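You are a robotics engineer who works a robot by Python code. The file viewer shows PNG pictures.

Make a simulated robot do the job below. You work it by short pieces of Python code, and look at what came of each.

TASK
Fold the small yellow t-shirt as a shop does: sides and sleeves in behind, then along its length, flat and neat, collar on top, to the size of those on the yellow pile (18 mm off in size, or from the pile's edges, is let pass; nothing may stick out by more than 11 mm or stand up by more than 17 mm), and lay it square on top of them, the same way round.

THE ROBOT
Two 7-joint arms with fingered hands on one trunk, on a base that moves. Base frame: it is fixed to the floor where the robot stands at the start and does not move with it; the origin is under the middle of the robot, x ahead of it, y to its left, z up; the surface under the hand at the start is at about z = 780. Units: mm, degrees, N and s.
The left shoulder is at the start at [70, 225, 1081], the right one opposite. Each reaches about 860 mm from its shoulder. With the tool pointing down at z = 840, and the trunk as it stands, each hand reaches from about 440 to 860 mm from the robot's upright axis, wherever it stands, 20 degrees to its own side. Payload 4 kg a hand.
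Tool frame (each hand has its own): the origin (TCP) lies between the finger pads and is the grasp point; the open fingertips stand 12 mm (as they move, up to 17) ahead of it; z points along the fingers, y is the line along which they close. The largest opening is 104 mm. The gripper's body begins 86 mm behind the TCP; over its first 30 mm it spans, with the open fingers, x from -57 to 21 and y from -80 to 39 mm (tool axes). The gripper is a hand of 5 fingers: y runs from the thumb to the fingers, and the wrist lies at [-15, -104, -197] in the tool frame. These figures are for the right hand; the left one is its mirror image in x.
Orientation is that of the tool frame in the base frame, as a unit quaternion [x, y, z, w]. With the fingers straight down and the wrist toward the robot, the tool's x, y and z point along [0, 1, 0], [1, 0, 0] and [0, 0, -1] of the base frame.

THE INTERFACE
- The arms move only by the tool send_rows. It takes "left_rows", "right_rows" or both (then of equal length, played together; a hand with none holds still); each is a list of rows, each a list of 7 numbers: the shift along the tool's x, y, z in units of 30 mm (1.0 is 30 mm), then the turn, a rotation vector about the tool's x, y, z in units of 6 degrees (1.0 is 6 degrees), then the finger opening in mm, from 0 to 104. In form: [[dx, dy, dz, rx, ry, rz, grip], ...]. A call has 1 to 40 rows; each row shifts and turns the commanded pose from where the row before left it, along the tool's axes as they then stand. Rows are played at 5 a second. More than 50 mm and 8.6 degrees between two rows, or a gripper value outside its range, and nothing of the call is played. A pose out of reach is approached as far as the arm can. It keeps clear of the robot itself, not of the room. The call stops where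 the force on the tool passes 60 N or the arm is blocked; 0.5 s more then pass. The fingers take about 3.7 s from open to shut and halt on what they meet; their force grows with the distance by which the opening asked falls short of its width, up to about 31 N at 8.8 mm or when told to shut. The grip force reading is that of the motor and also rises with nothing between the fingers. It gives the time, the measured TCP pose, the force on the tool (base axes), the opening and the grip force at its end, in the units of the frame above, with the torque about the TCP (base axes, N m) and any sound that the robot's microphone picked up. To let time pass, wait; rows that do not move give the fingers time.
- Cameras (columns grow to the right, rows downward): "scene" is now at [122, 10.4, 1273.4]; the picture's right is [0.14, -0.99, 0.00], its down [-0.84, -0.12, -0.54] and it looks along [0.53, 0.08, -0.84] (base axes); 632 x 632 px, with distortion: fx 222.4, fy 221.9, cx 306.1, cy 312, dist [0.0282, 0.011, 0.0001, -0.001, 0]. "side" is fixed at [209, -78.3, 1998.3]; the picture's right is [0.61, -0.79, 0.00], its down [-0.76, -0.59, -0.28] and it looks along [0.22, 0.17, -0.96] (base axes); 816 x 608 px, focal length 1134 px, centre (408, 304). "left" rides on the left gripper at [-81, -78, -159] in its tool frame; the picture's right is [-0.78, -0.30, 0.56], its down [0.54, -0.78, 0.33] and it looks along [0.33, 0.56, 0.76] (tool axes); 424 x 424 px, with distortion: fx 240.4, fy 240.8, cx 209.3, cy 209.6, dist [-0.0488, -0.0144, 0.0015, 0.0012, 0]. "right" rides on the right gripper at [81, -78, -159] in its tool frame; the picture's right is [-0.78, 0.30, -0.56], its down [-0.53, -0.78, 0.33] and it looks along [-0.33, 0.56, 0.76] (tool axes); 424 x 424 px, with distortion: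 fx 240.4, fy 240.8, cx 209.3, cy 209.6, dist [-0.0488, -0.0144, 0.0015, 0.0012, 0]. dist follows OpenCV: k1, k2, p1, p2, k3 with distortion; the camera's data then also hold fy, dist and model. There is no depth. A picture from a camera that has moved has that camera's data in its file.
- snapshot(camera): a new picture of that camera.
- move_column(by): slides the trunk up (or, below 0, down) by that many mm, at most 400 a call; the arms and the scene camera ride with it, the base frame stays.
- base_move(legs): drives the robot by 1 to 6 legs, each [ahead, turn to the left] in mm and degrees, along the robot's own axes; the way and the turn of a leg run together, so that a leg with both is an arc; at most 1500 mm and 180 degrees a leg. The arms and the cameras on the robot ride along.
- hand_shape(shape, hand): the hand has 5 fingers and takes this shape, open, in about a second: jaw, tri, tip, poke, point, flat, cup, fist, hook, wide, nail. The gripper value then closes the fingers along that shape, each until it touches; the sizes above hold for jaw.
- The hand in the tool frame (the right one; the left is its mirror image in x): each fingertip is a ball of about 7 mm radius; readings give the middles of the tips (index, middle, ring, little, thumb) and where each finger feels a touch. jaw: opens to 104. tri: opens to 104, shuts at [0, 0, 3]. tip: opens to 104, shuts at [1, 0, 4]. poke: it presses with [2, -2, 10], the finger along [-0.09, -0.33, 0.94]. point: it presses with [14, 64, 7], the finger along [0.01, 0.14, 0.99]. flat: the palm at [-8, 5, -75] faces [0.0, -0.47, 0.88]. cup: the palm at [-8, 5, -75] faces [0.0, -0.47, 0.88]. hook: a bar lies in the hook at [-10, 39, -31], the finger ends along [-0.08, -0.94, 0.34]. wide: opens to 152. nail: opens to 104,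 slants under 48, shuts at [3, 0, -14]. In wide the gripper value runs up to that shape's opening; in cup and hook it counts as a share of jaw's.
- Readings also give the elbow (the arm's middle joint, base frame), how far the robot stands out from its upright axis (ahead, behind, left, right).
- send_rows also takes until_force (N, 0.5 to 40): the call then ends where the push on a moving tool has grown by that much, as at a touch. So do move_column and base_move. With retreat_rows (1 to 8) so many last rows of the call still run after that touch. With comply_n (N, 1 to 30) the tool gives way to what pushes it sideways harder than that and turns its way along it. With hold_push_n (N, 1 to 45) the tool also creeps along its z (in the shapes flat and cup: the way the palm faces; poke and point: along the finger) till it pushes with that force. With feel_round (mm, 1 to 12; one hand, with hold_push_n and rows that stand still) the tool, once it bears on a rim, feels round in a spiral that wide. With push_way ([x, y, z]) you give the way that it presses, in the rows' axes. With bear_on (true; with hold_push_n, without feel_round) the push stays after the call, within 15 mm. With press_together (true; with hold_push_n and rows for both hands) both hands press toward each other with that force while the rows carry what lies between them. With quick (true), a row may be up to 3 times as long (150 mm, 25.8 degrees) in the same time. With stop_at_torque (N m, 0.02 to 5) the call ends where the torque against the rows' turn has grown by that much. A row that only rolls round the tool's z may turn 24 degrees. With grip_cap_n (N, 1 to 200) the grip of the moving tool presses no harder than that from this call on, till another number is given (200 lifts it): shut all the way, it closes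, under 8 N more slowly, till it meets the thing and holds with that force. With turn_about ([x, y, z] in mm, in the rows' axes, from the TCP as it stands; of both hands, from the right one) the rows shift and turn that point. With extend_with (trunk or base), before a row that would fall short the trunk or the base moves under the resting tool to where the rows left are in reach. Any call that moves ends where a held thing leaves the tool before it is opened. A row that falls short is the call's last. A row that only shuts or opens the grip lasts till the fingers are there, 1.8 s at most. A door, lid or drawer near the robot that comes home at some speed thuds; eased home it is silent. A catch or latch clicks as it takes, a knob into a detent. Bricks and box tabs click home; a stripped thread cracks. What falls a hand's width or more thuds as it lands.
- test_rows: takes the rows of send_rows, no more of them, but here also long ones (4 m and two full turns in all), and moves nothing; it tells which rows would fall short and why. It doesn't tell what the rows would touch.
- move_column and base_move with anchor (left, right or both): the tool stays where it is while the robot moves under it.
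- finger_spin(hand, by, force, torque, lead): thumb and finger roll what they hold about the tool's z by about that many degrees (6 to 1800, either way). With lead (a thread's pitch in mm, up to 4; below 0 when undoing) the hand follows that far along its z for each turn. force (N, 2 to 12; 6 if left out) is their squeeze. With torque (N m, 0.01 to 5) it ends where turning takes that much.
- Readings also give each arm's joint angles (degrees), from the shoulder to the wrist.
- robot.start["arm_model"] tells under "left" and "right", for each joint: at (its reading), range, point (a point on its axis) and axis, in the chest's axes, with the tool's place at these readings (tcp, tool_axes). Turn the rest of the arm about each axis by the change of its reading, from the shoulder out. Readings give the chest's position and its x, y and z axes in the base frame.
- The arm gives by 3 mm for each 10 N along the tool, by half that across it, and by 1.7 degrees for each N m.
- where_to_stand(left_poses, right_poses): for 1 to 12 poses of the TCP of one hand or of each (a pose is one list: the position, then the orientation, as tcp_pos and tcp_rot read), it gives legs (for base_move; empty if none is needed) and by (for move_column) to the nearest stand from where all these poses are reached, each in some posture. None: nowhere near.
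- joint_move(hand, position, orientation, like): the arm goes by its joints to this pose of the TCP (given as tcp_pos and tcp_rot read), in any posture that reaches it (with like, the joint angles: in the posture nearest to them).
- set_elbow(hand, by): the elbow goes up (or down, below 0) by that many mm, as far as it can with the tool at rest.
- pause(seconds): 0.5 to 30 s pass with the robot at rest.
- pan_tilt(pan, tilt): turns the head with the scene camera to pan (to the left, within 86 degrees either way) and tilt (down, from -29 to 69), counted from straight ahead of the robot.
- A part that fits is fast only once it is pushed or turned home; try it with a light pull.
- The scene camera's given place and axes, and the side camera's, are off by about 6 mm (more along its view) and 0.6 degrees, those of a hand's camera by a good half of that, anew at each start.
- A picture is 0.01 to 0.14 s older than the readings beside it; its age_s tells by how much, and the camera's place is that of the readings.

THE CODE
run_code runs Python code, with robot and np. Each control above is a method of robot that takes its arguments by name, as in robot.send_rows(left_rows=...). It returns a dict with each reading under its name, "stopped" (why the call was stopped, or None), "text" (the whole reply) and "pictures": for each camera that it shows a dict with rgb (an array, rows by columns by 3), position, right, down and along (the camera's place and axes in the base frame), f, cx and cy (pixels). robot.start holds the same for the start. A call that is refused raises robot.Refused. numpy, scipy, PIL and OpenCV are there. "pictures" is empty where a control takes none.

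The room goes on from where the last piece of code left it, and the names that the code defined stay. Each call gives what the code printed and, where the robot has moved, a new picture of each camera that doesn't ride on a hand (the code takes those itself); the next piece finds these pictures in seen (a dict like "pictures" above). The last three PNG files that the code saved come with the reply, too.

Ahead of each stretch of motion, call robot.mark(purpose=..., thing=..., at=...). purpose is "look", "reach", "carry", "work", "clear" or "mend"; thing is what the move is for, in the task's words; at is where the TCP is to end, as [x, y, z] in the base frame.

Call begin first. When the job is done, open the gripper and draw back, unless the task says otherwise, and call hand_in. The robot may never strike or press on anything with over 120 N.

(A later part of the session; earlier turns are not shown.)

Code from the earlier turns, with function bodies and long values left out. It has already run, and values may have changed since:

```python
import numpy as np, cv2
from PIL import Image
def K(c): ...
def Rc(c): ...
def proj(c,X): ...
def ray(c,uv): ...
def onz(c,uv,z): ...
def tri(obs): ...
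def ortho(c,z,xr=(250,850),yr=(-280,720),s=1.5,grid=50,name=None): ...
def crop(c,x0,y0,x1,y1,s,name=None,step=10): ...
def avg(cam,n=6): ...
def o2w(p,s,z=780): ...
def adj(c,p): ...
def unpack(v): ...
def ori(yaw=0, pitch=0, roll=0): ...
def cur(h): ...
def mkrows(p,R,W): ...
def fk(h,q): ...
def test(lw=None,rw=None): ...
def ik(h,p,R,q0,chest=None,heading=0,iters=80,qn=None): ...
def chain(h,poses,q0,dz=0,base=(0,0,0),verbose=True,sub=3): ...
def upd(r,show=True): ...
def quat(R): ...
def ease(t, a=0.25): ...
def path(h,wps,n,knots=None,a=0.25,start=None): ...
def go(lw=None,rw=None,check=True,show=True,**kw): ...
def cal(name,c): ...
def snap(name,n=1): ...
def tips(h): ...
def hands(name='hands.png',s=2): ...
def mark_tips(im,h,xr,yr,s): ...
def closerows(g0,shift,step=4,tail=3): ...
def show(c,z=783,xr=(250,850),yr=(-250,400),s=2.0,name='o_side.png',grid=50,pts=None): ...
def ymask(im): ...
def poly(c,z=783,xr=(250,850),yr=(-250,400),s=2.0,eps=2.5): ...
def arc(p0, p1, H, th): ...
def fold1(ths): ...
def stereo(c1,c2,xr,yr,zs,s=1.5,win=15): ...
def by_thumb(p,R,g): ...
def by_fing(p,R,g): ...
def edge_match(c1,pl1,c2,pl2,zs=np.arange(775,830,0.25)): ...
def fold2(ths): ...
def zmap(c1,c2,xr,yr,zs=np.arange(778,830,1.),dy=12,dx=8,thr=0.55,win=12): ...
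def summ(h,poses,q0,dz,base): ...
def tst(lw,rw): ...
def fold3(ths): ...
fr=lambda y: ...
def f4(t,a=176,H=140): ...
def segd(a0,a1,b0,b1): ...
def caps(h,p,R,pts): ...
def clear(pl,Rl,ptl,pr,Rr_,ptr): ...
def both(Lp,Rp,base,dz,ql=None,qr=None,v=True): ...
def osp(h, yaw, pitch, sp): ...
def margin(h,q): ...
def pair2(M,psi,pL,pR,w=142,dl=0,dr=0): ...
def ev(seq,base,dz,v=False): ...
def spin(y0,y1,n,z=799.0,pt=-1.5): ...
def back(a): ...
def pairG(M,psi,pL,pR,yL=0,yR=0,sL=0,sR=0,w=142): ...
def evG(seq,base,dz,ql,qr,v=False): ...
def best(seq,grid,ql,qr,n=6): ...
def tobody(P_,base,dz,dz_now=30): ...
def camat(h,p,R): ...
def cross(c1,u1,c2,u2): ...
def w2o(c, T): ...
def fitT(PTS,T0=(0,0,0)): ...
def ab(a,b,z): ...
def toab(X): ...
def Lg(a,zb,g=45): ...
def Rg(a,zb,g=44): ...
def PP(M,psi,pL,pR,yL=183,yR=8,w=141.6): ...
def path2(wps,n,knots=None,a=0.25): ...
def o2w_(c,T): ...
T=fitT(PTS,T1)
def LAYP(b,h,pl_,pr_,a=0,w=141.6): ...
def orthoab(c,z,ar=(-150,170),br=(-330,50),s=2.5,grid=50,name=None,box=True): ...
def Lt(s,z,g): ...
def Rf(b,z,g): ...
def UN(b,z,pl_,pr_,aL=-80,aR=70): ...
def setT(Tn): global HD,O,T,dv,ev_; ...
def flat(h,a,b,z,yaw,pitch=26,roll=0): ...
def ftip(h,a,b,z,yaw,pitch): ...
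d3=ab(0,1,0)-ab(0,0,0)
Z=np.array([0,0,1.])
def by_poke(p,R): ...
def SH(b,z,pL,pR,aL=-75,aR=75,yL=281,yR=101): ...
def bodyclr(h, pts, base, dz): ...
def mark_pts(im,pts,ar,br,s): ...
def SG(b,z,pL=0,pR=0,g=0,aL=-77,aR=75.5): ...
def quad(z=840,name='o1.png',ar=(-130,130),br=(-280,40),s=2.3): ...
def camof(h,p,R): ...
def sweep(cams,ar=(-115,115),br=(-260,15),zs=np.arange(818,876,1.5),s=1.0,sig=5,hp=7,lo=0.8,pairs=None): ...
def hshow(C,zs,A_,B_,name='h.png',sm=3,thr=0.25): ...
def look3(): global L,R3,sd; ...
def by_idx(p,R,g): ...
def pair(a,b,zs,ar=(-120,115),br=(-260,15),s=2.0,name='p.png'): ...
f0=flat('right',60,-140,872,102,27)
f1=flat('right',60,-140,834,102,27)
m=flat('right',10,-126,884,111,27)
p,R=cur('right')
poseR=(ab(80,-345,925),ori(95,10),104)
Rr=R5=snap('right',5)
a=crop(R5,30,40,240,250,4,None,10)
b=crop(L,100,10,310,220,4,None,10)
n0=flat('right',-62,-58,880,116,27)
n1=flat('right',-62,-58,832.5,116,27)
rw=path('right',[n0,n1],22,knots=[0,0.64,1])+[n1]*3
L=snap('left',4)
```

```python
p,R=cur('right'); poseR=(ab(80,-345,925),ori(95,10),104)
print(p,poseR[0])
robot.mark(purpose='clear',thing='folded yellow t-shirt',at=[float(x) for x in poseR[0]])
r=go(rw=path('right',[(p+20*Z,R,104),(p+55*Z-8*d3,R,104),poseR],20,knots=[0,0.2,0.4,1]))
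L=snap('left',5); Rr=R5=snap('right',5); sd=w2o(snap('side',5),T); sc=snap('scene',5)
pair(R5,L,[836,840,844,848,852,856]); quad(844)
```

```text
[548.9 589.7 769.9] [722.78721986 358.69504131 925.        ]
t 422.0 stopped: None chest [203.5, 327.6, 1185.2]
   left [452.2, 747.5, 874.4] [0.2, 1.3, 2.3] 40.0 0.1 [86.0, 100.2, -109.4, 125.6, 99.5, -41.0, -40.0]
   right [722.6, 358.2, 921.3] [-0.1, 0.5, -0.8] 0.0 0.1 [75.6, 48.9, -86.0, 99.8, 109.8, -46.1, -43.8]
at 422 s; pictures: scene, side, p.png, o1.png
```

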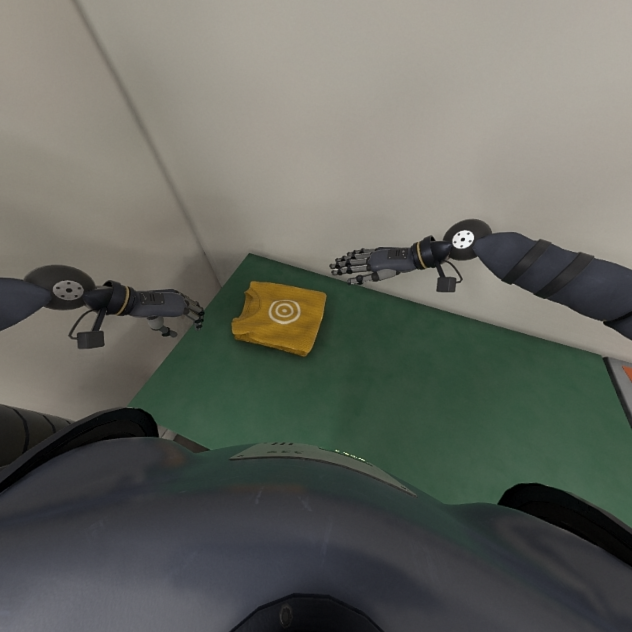

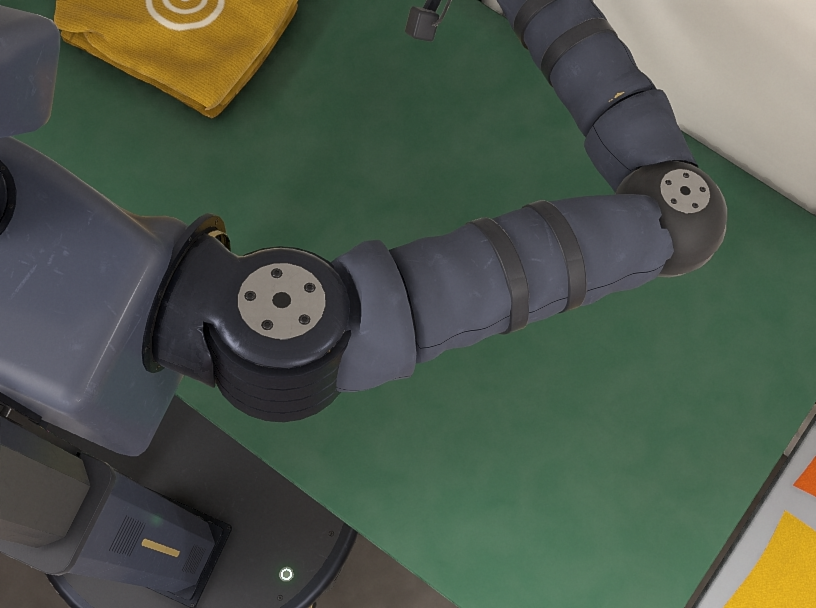

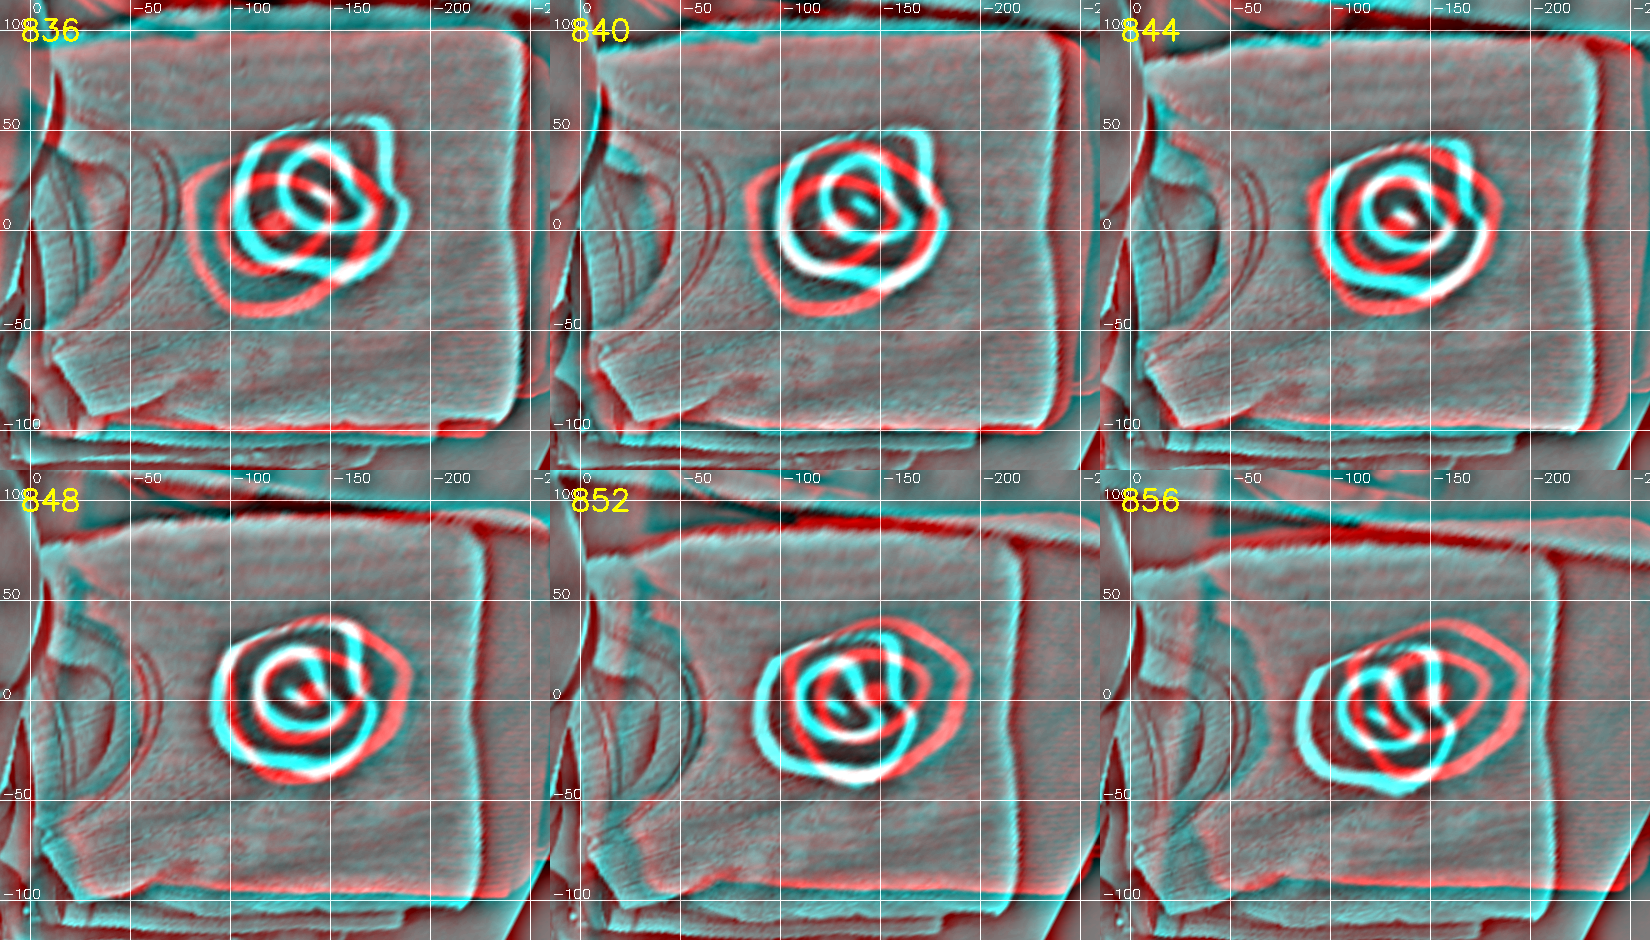

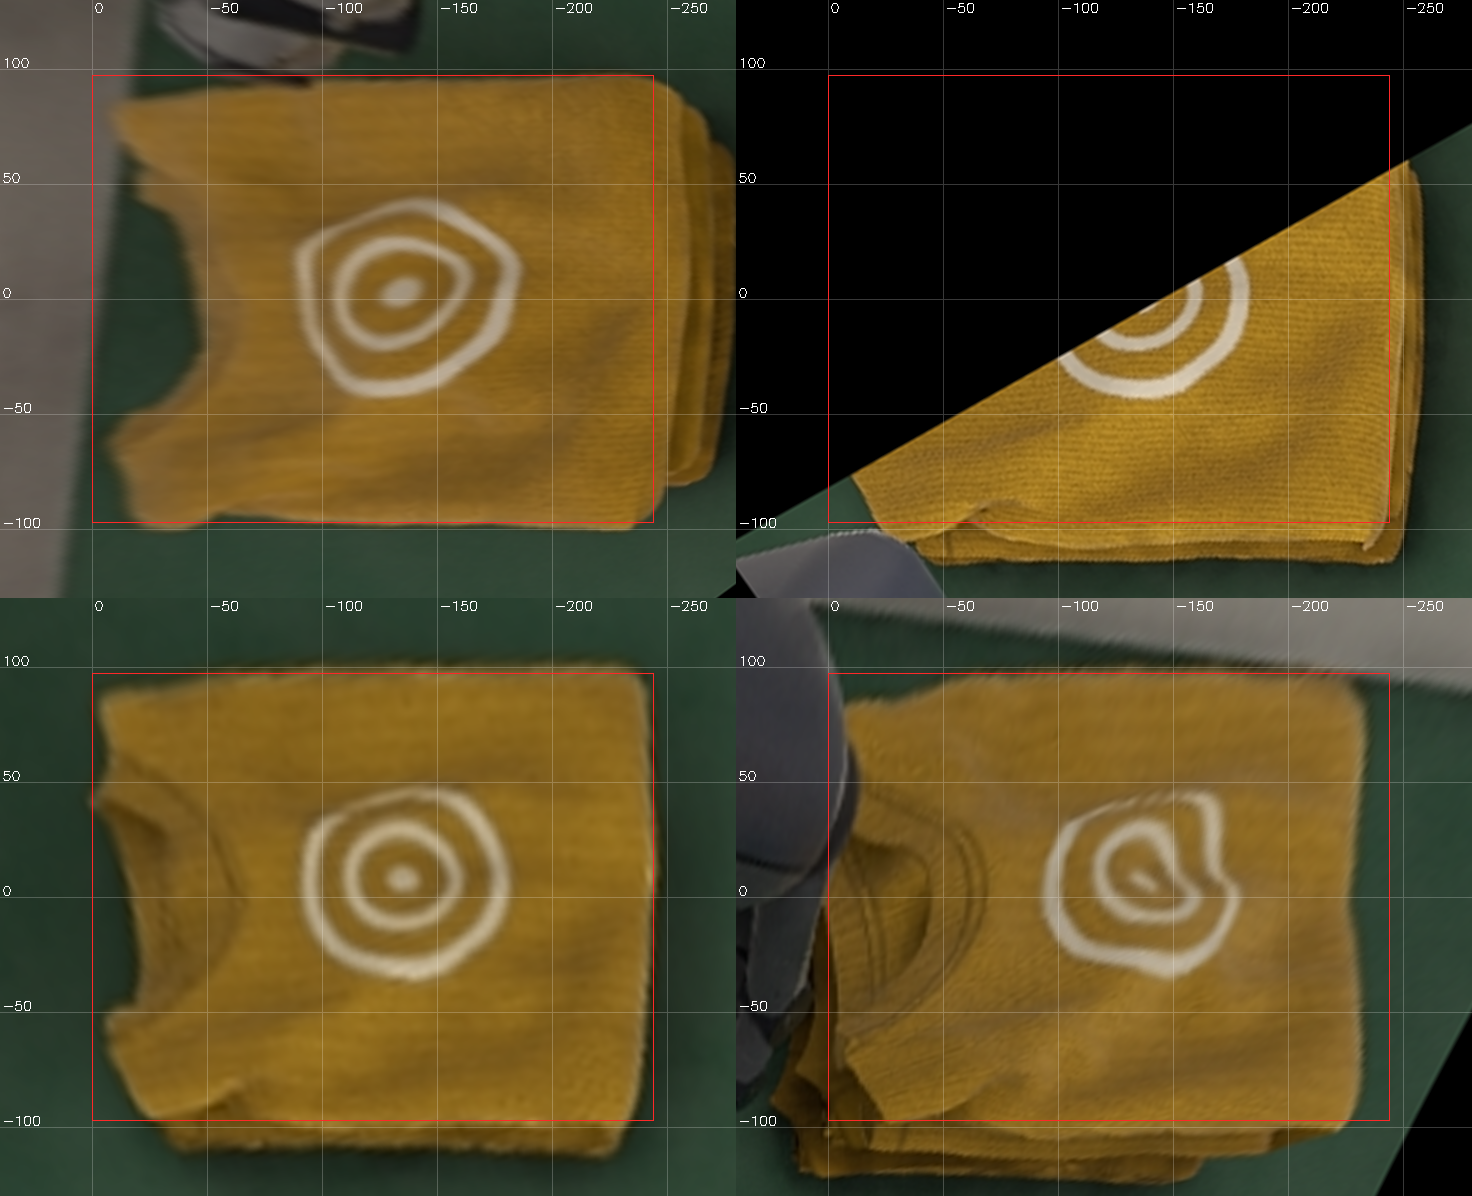

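```python
from PIL import Image
import cv2
def up(im,f): return cv2.resize(im,None,fx=f,fy=f,interpolation=cv2.INTER_CUBIC)
A=np.clip(L['rgb'].astype(float)*1.4,0,255).astype(np.uint8); B=np.clip(R5['rgb'].astype(float)*1.4,0,255).astype(np.uint8)
print(A.shape,B.shape)
Image.fromarray(up(A,3) if A.shape[0]<500 else A).save('l.png'); Image.fromarray(up(B,3) if B.shape[0]<500 else B).save('r.png')
C=np.clip(sc['rgb'].astype(float)*1.3,0,255).astype(np.uint8); print(C.shape)
Image.fromarray(up(C[250:380,210:350],8)).save('s.png')
```

```text
(424, 424, 3) (424, 424, 3)
(632, 632, 3)
at 422 s; pictures: l.png, r.png, s.png
```

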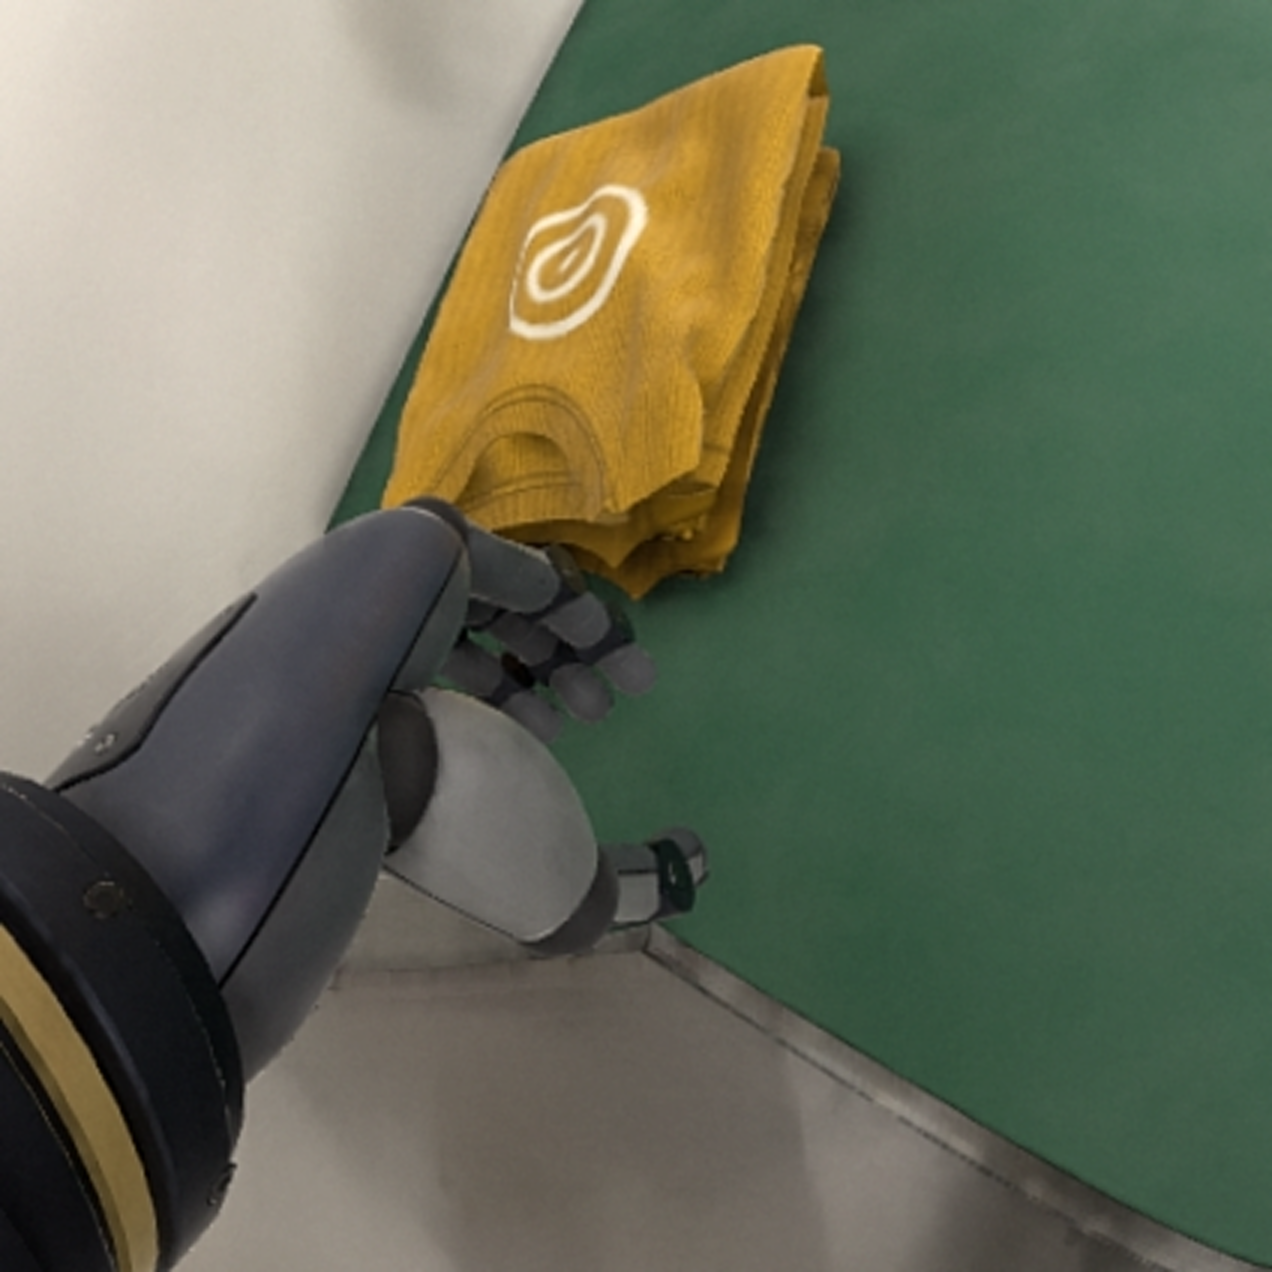

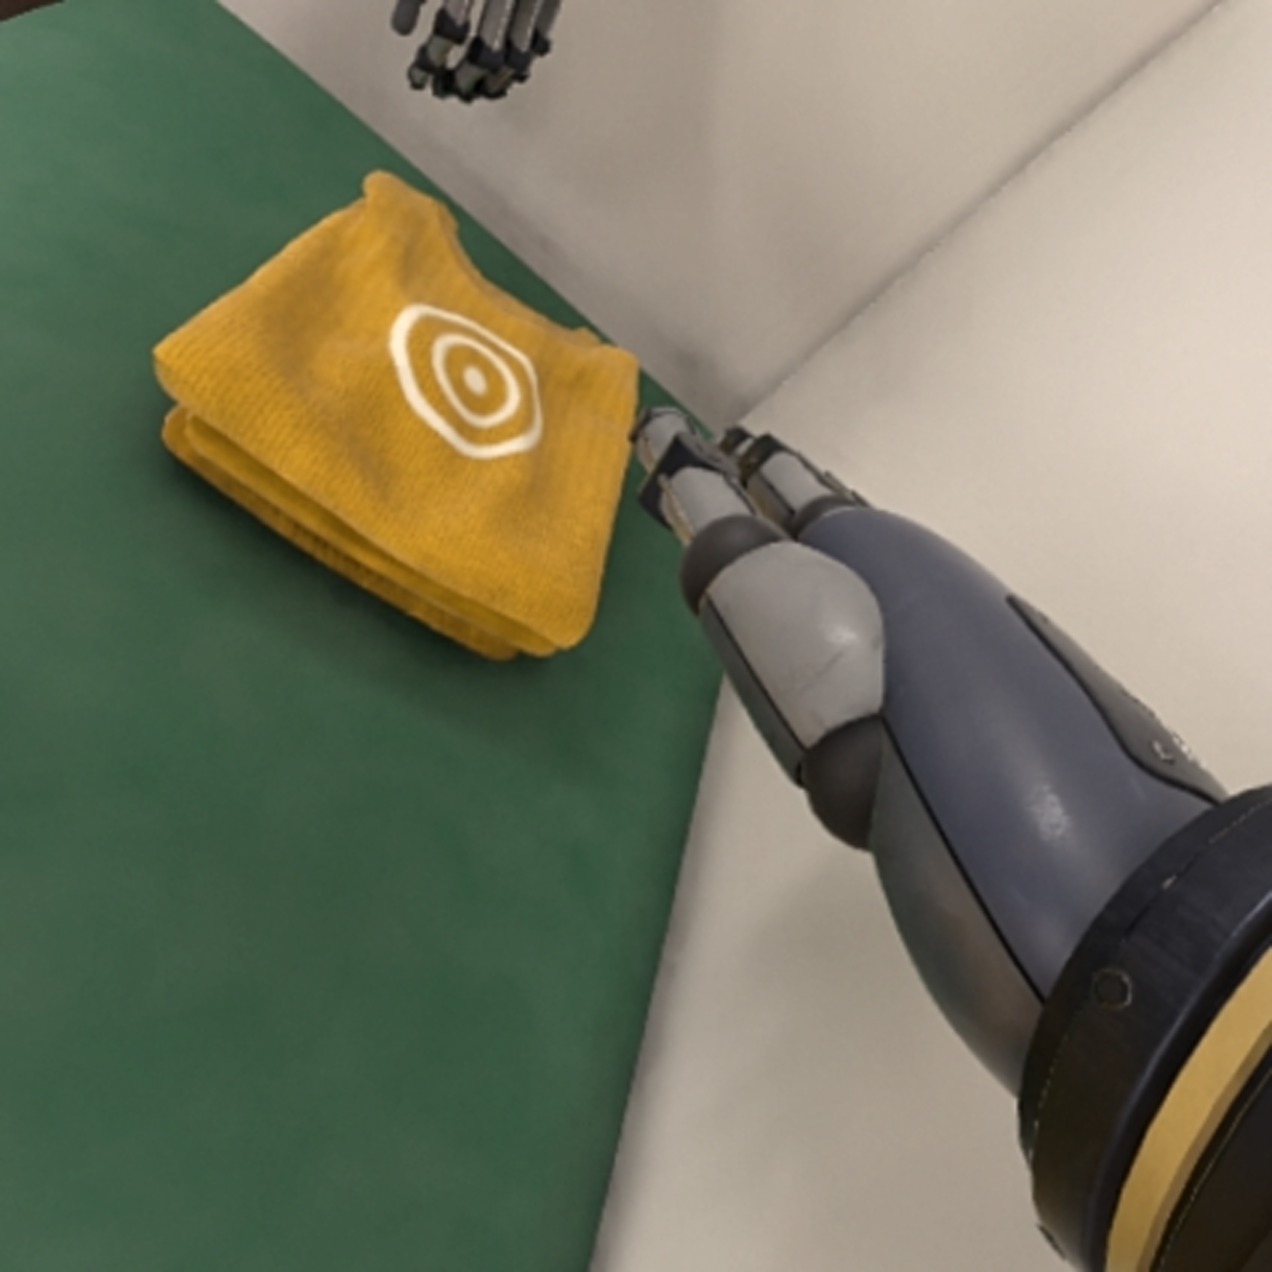

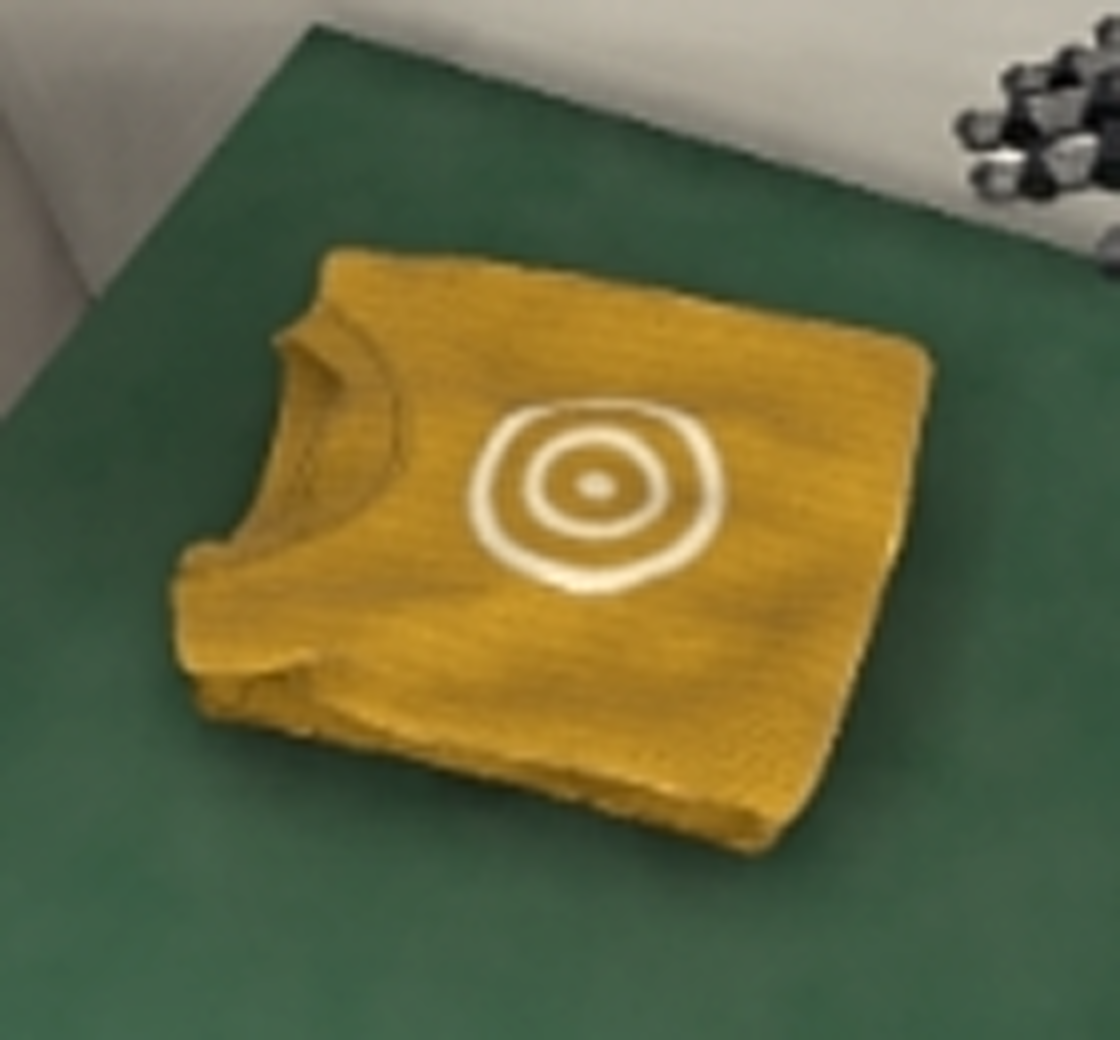

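```python
import types,inspect
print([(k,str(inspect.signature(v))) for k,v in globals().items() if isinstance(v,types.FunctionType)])
pair(sd,R5,[840,844,848,852,856,860]); import shutil; shutil.copy('p.png','p1.png')
pair(sc,L,[840,844,848,852,856,860]); shutil.copy('p.png','p2.png')
pair(sc,R5,[840,844,848,852,856,860])
```

```text
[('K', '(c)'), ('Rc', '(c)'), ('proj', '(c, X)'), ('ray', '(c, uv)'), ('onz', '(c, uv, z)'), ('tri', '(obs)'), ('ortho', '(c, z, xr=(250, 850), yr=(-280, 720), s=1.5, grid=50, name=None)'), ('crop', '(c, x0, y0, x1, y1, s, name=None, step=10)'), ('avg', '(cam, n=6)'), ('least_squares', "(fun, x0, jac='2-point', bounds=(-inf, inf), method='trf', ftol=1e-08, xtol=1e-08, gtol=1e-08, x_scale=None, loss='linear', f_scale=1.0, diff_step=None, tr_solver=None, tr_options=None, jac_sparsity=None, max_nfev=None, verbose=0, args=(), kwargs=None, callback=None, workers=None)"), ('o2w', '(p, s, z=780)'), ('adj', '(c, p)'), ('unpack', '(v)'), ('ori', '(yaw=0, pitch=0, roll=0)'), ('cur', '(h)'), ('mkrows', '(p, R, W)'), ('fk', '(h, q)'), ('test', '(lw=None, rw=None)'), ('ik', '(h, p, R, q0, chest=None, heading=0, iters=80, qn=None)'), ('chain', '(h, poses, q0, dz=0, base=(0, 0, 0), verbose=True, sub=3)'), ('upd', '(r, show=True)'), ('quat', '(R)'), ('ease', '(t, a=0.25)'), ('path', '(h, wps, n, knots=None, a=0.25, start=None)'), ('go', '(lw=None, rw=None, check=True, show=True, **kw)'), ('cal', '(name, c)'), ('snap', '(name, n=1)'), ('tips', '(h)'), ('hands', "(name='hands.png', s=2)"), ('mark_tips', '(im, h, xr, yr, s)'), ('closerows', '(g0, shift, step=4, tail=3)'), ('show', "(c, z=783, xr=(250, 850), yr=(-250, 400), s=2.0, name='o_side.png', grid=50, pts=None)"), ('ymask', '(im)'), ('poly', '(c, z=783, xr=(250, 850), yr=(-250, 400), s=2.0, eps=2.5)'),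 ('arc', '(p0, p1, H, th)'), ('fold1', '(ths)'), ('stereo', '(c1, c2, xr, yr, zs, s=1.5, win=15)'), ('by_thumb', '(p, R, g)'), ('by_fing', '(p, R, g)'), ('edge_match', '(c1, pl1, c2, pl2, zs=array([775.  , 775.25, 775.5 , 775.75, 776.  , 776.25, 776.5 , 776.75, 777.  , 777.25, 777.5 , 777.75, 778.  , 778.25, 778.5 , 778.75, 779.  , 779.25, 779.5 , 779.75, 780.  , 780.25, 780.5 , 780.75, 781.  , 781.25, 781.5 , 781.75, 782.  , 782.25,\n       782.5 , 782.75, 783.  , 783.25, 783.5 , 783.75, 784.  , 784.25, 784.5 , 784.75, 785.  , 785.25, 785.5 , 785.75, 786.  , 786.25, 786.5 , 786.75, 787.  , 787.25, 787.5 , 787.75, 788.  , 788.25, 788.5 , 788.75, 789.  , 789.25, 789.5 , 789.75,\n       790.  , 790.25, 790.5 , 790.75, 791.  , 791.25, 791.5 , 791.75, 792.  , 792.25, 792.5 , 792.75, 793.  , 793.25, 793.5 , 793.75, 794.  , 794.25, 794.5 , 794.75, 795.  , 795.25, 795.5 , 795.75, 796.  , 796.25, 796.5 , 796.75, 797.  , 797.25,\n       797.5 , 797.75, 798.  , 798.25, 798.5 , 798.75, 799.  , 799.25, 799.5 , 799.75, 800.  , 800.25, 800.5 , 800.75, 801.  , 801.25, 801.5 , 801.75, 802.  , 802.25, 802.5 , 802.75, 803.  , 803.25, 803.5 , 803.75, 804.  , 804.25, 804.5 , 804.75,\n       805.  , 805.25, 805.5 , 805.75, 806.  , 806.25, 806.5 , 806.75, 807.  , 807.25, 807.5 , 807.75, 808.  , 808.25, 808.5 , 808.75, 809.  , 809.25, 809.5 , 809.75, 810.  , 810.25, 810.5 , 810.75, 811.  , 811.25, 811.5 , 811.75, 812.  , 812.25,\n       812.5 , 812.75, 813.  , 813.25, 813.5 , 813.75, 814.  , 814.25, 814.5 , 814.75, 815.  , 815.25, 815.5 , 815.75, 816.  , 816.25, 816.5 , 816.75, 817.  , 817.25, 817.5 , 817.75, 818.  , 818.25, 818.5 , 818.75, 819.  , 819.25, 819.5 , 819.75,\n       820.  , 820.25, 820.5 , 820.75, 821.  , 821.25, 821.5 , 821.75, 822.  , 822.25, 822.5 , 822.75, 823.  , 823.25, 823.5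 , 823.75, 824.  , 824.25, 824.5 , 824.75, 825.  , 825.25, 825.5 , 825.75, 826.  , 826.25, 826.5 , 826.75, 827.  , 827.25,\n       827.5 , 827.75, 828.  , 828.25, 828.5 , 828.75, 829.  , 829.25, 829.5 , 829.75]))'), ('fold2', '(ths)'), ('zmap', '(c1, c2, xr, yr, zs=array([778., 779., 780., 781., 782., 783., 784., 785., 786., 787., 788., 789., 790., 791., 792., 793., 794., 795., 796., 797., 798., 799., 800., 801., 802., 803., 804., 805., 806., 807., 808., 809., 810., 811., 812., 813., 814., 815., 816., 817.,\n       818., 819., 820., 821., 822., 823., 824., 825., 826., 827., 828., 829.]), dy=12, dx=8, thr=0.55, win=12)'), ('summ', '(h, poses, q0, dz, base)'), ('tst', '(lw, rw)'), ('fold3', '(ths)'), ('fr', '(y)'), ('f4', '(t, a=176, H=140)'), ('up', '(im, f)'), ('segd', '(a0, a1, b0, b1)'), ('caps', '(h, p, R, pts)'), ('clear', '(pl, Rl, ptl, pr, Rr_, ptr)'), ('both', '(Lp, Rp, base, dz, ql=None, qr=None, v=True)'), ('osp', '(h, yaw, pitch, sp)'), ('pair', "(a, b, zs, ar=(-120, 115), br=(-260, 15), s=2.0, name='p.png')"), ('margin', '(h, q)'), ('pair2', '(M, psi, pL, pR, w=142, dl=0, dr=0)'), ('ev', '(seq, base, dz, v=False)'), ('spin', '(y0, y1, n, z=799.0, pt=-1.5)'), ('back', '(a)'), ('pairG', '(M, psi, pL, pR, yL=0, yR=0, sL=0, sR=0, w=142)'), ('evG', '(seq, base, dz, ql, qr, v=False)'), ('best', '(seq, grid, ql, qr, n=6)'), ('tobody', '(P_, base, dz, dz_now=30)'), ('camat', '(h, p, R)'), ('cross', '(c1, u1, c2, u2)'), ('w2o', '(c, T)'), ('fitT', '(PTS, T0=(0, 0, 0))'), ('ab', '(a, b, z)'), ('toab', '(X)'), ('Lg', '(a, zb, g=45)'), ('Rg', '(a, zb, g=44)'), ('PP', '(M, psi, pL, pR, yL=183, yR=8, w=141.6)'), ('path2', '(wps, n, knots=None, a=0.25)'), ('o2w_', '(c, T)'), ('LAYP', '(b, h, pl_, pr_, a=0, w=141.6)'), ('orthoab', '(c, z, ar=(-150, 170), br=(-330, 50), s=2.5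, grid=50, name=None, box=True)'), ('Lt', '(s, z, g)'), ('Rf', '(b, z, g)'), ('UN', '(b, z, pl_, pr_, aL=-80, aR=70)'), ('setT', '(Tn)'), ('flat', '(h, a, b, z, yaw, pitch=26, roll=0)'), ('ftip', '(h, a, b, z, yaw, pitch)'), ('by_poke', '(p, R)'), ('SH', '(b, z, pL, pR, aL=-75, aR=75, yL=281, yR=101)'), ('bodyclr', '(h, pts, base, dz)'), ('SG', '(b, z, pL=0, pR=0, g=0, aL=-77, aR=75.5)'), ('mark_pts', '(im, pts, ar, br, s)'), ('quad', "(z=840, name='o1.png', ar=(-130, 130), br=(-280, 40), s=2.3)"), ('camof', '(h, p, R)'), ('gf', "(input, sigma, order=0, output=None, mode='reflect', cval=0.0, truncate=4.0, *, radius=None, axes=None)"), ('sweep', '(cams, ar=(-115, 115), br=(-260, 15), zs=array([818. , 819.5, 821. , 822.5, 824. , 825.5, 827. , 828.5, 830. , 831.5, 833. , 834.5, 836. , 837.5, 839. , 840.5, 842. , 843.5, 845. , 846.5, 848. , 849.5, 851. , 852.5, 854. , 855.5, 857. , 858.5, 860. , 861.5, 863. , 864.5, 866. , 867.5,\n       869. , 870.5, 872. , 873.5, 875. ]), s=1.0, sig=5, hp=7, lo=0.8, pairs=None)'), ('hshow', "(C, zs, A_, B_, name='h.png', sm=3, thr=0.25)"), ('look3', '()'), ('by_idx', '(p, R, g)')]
at 422 s; pictures: p1.png, p2.png, p.png
```

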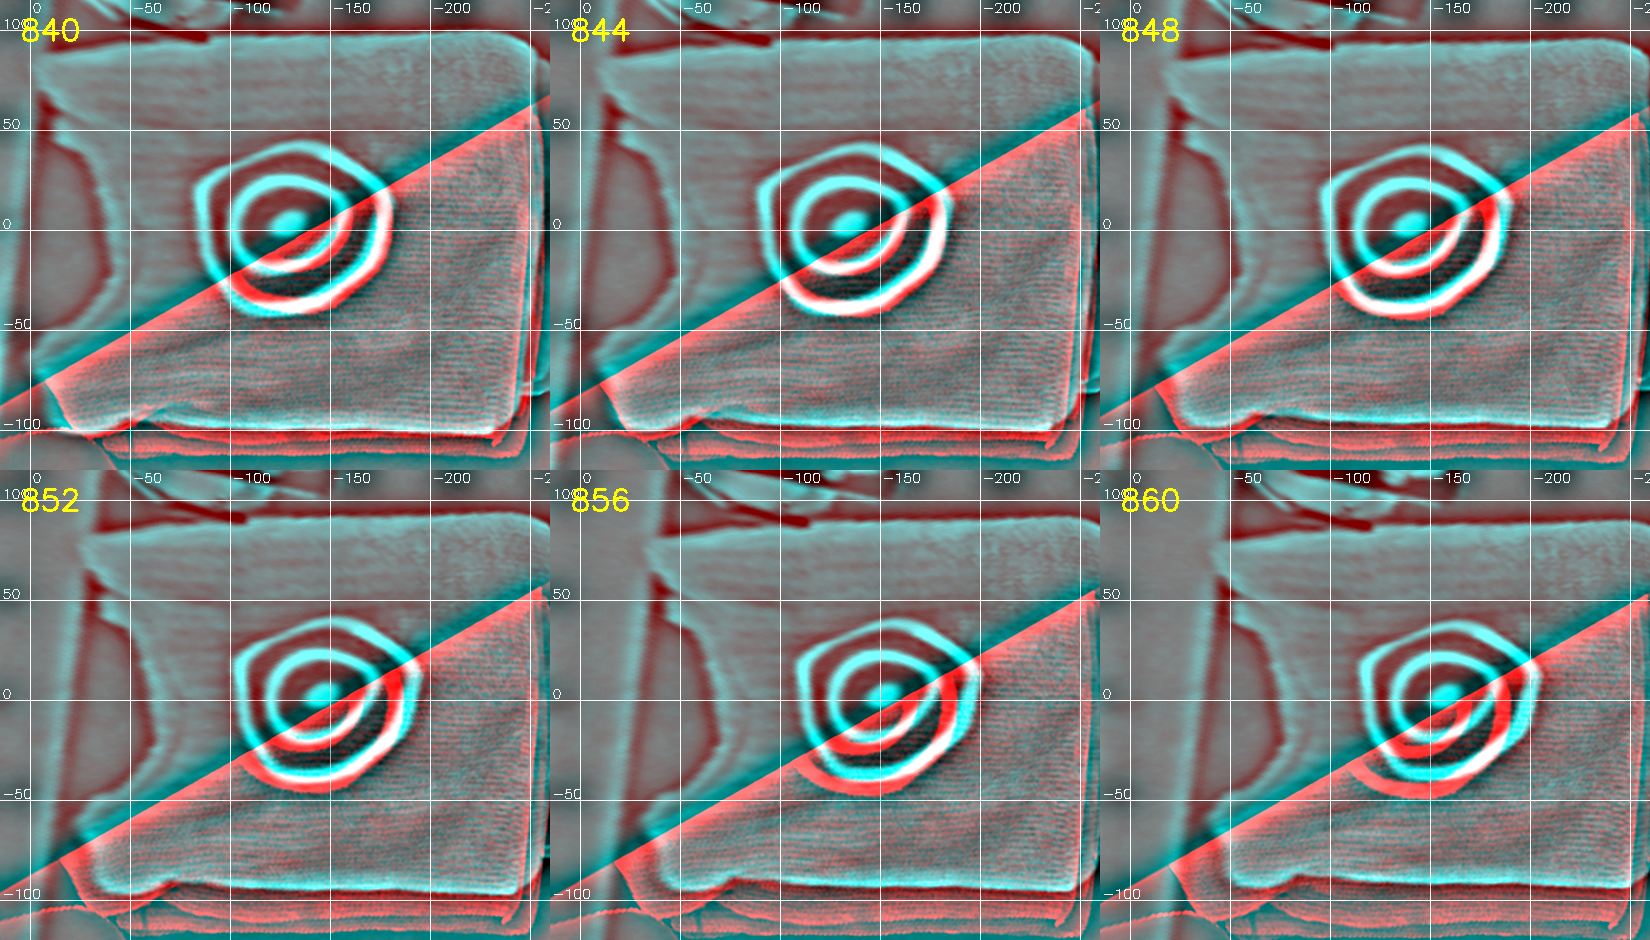

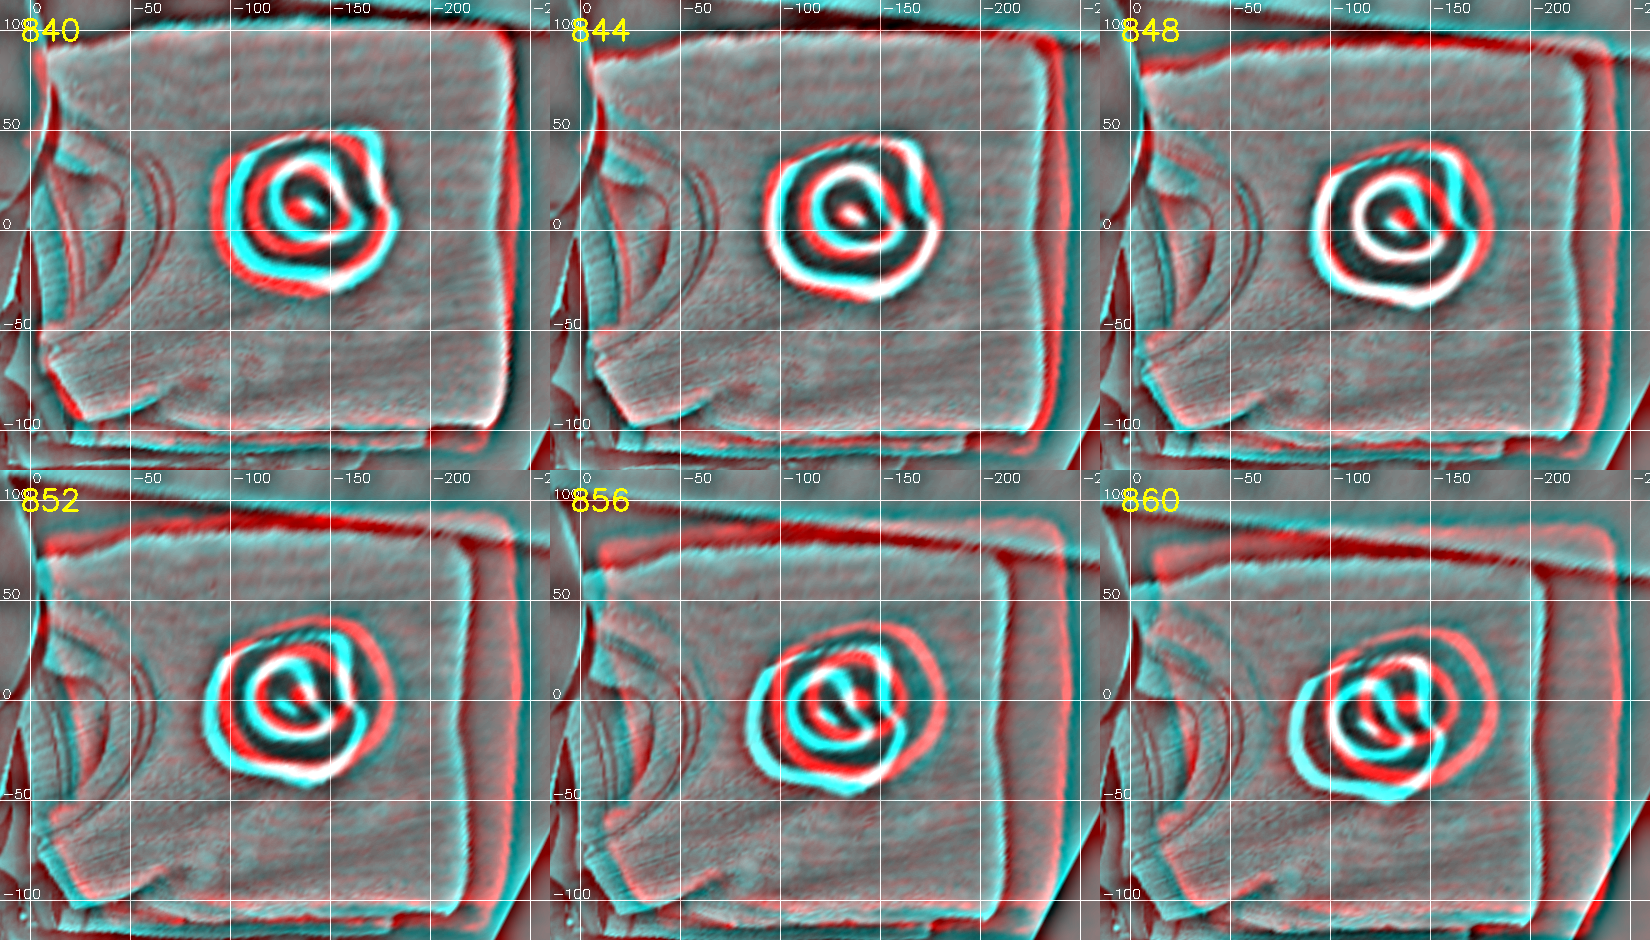

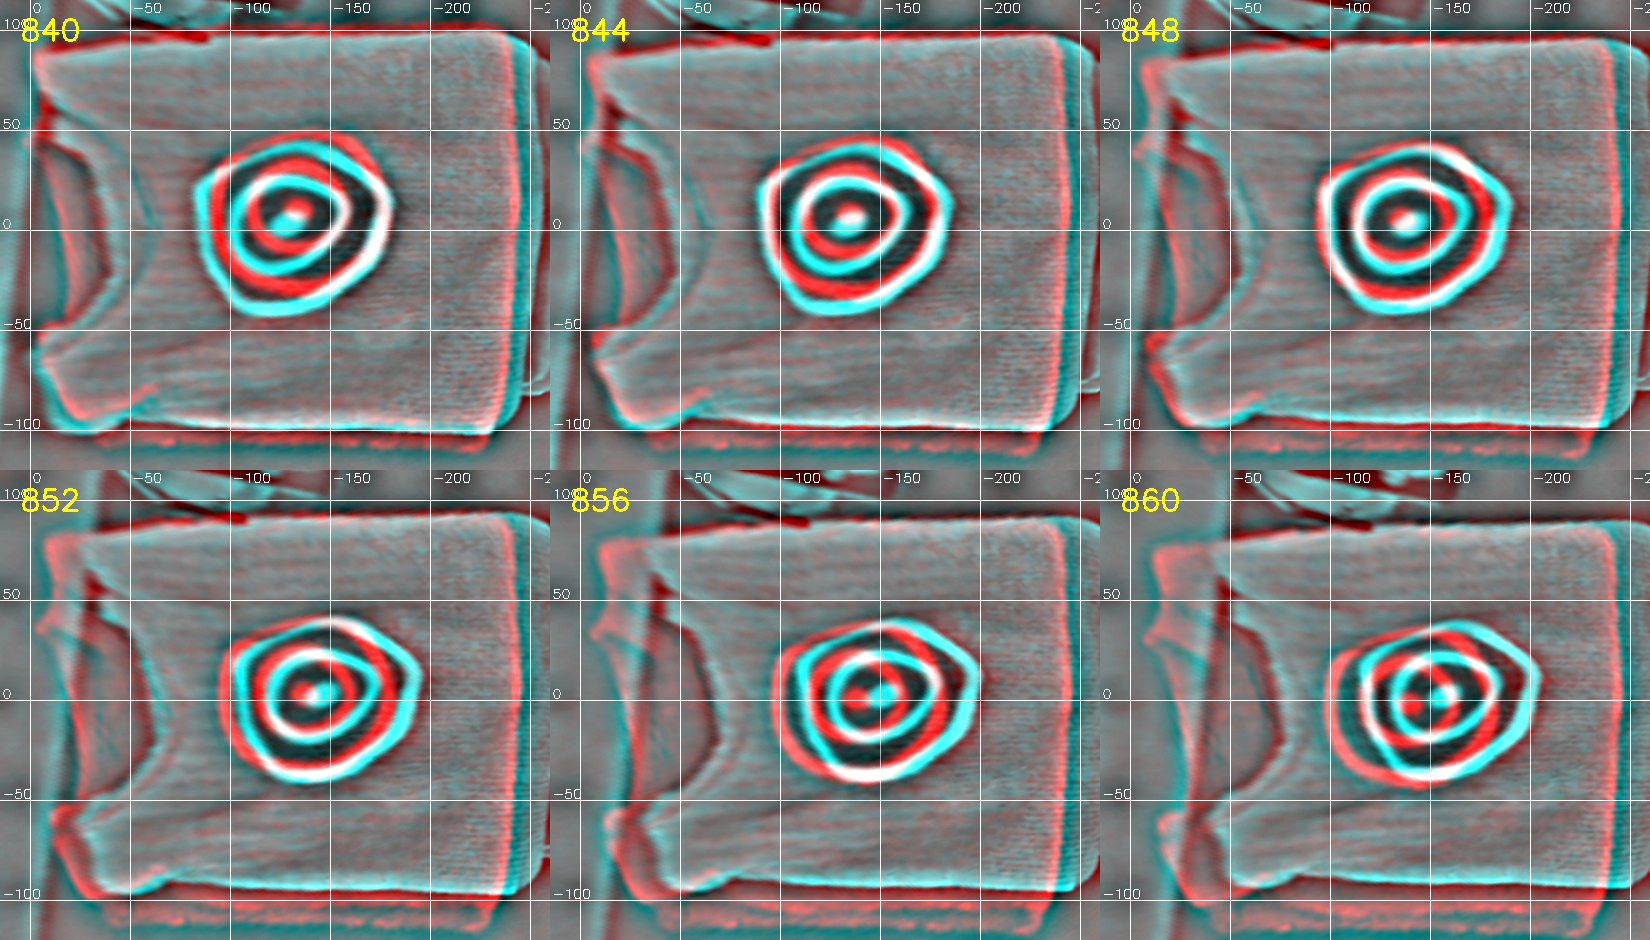

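```python
zs=np.arange(828,862,1.0)
out=sweep([L,R5,sc,sd],zs=zs)
print(type(out),len(out),[getattr(o,'shape',None) for o in out])
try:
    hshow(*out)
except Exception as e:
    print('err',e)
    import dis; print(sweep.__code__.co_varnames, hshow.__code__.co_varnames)
```

```text
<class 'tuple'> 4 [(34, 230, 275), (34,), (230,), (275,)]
at 422 s; pictures: h.png
```

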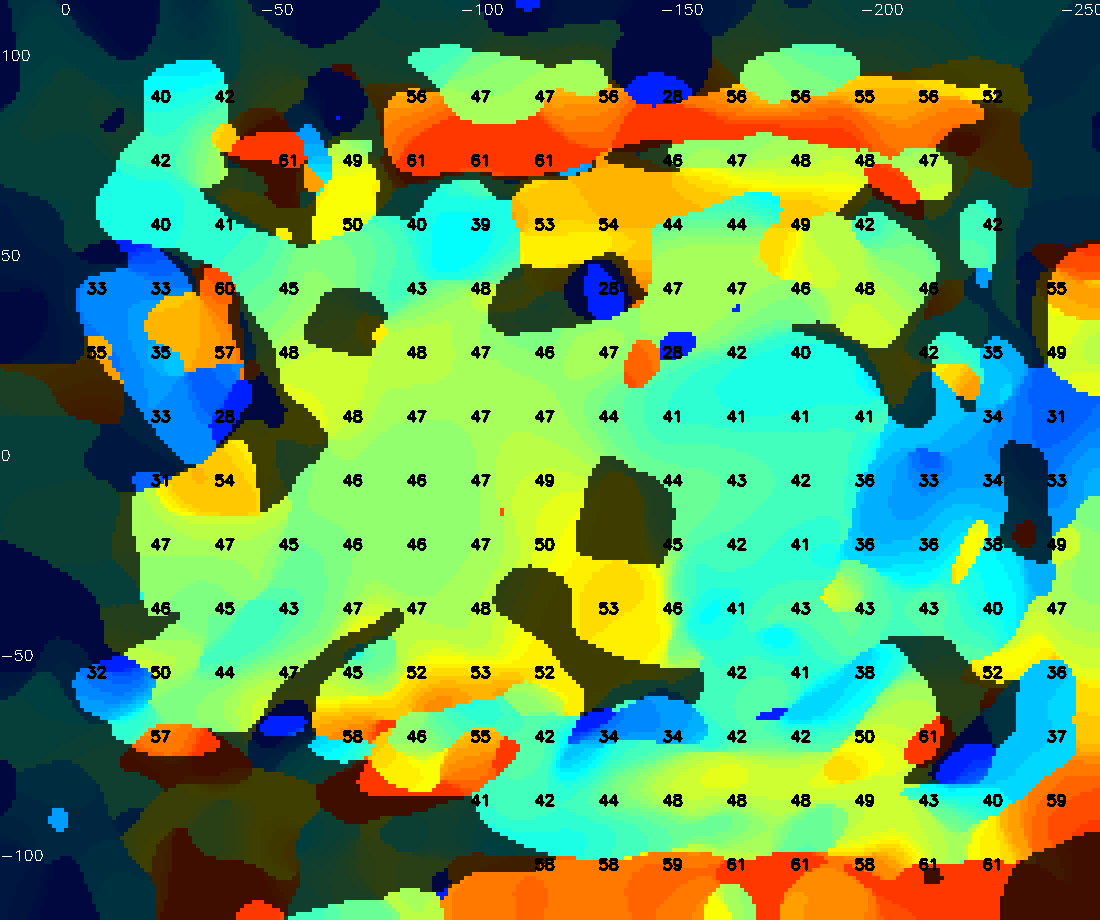

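```python
p,R=cur('right')
try:
    tp=np.array(tips('right')); print(tp)
except Exception as e: print('e',e)
pf,Rf_=flat('right',-62,-58,832.5,116,27)[:2]
print('ref in tool',Rf_.T@(ab(-62,-58,832.5)-pf))
loc=[(R.T@(t-p)) for t in tp] if np.abs(tp).max()>300 else list(tp)
print(np.round(loc,1))
for args in [(-62,-58,832.5,116,27),(-35,-105,833,110,27),(-30,-100,833,100,27)]:
    pf,Rf_=flat('right',*args)[:2]
    print(args,np.round(pf,1))
    for n_,l in zip(['idx','mid','ring','lit','th','palm','wrist','cam'],loc+[np.array([-8,5,-75.]),np.array([-15,-104,-197.]),np.array([81,-78,-159.])]):
        print('  ',n_,np.round(toab(pf+Rf_@l),1))
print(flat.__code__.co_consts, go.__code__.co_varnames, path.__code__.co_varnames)
```

```text
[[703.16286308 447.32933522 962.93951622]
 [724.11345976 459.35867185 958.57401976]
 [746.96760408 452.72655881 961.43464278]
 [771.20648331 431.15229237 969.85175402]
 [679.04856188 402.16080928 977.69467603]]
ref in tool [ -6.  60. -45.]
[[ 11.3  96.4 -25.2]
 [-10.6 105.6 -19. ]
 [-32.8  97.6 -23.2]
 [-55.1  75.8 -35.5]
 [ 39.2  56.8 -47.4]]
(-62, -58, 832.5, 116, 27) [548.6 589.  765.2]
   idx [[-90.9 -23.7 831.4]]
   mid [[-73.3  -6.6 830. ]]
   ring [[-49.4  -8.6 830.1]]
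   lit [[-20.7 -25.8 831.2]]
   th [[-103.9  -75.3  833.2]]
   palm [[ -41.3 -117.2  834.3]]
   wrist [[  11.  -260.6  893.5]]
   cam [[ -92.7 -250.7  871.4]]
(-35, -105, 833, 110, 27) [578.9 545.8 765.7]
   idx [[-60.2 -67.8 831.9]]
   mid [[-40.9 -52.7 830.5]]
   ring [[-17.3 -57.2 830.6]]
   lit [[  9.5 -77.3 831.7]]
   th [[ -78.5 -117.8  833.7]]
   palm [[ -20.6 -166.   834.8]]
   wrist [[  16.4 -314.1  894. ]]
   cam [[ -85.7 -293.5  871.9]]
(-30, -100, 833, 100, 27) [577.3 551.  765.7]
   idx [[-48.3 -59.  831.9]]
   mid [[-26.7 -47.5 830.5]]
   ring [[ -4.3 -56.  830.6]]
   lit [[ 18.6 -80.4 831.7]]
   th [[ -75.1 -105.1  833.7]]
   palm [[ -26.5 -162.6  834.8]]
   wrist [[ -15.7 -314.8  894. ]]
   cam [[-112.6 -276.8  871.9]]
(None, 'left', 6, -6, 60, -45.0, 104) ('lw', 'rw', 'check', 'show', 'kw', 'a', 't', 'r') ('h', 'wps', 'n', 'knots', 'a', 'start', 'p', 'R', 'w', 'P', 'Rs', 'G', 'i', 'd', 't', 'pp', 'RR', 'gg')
at 422 s; pictures: none, as the robot has not moved
```

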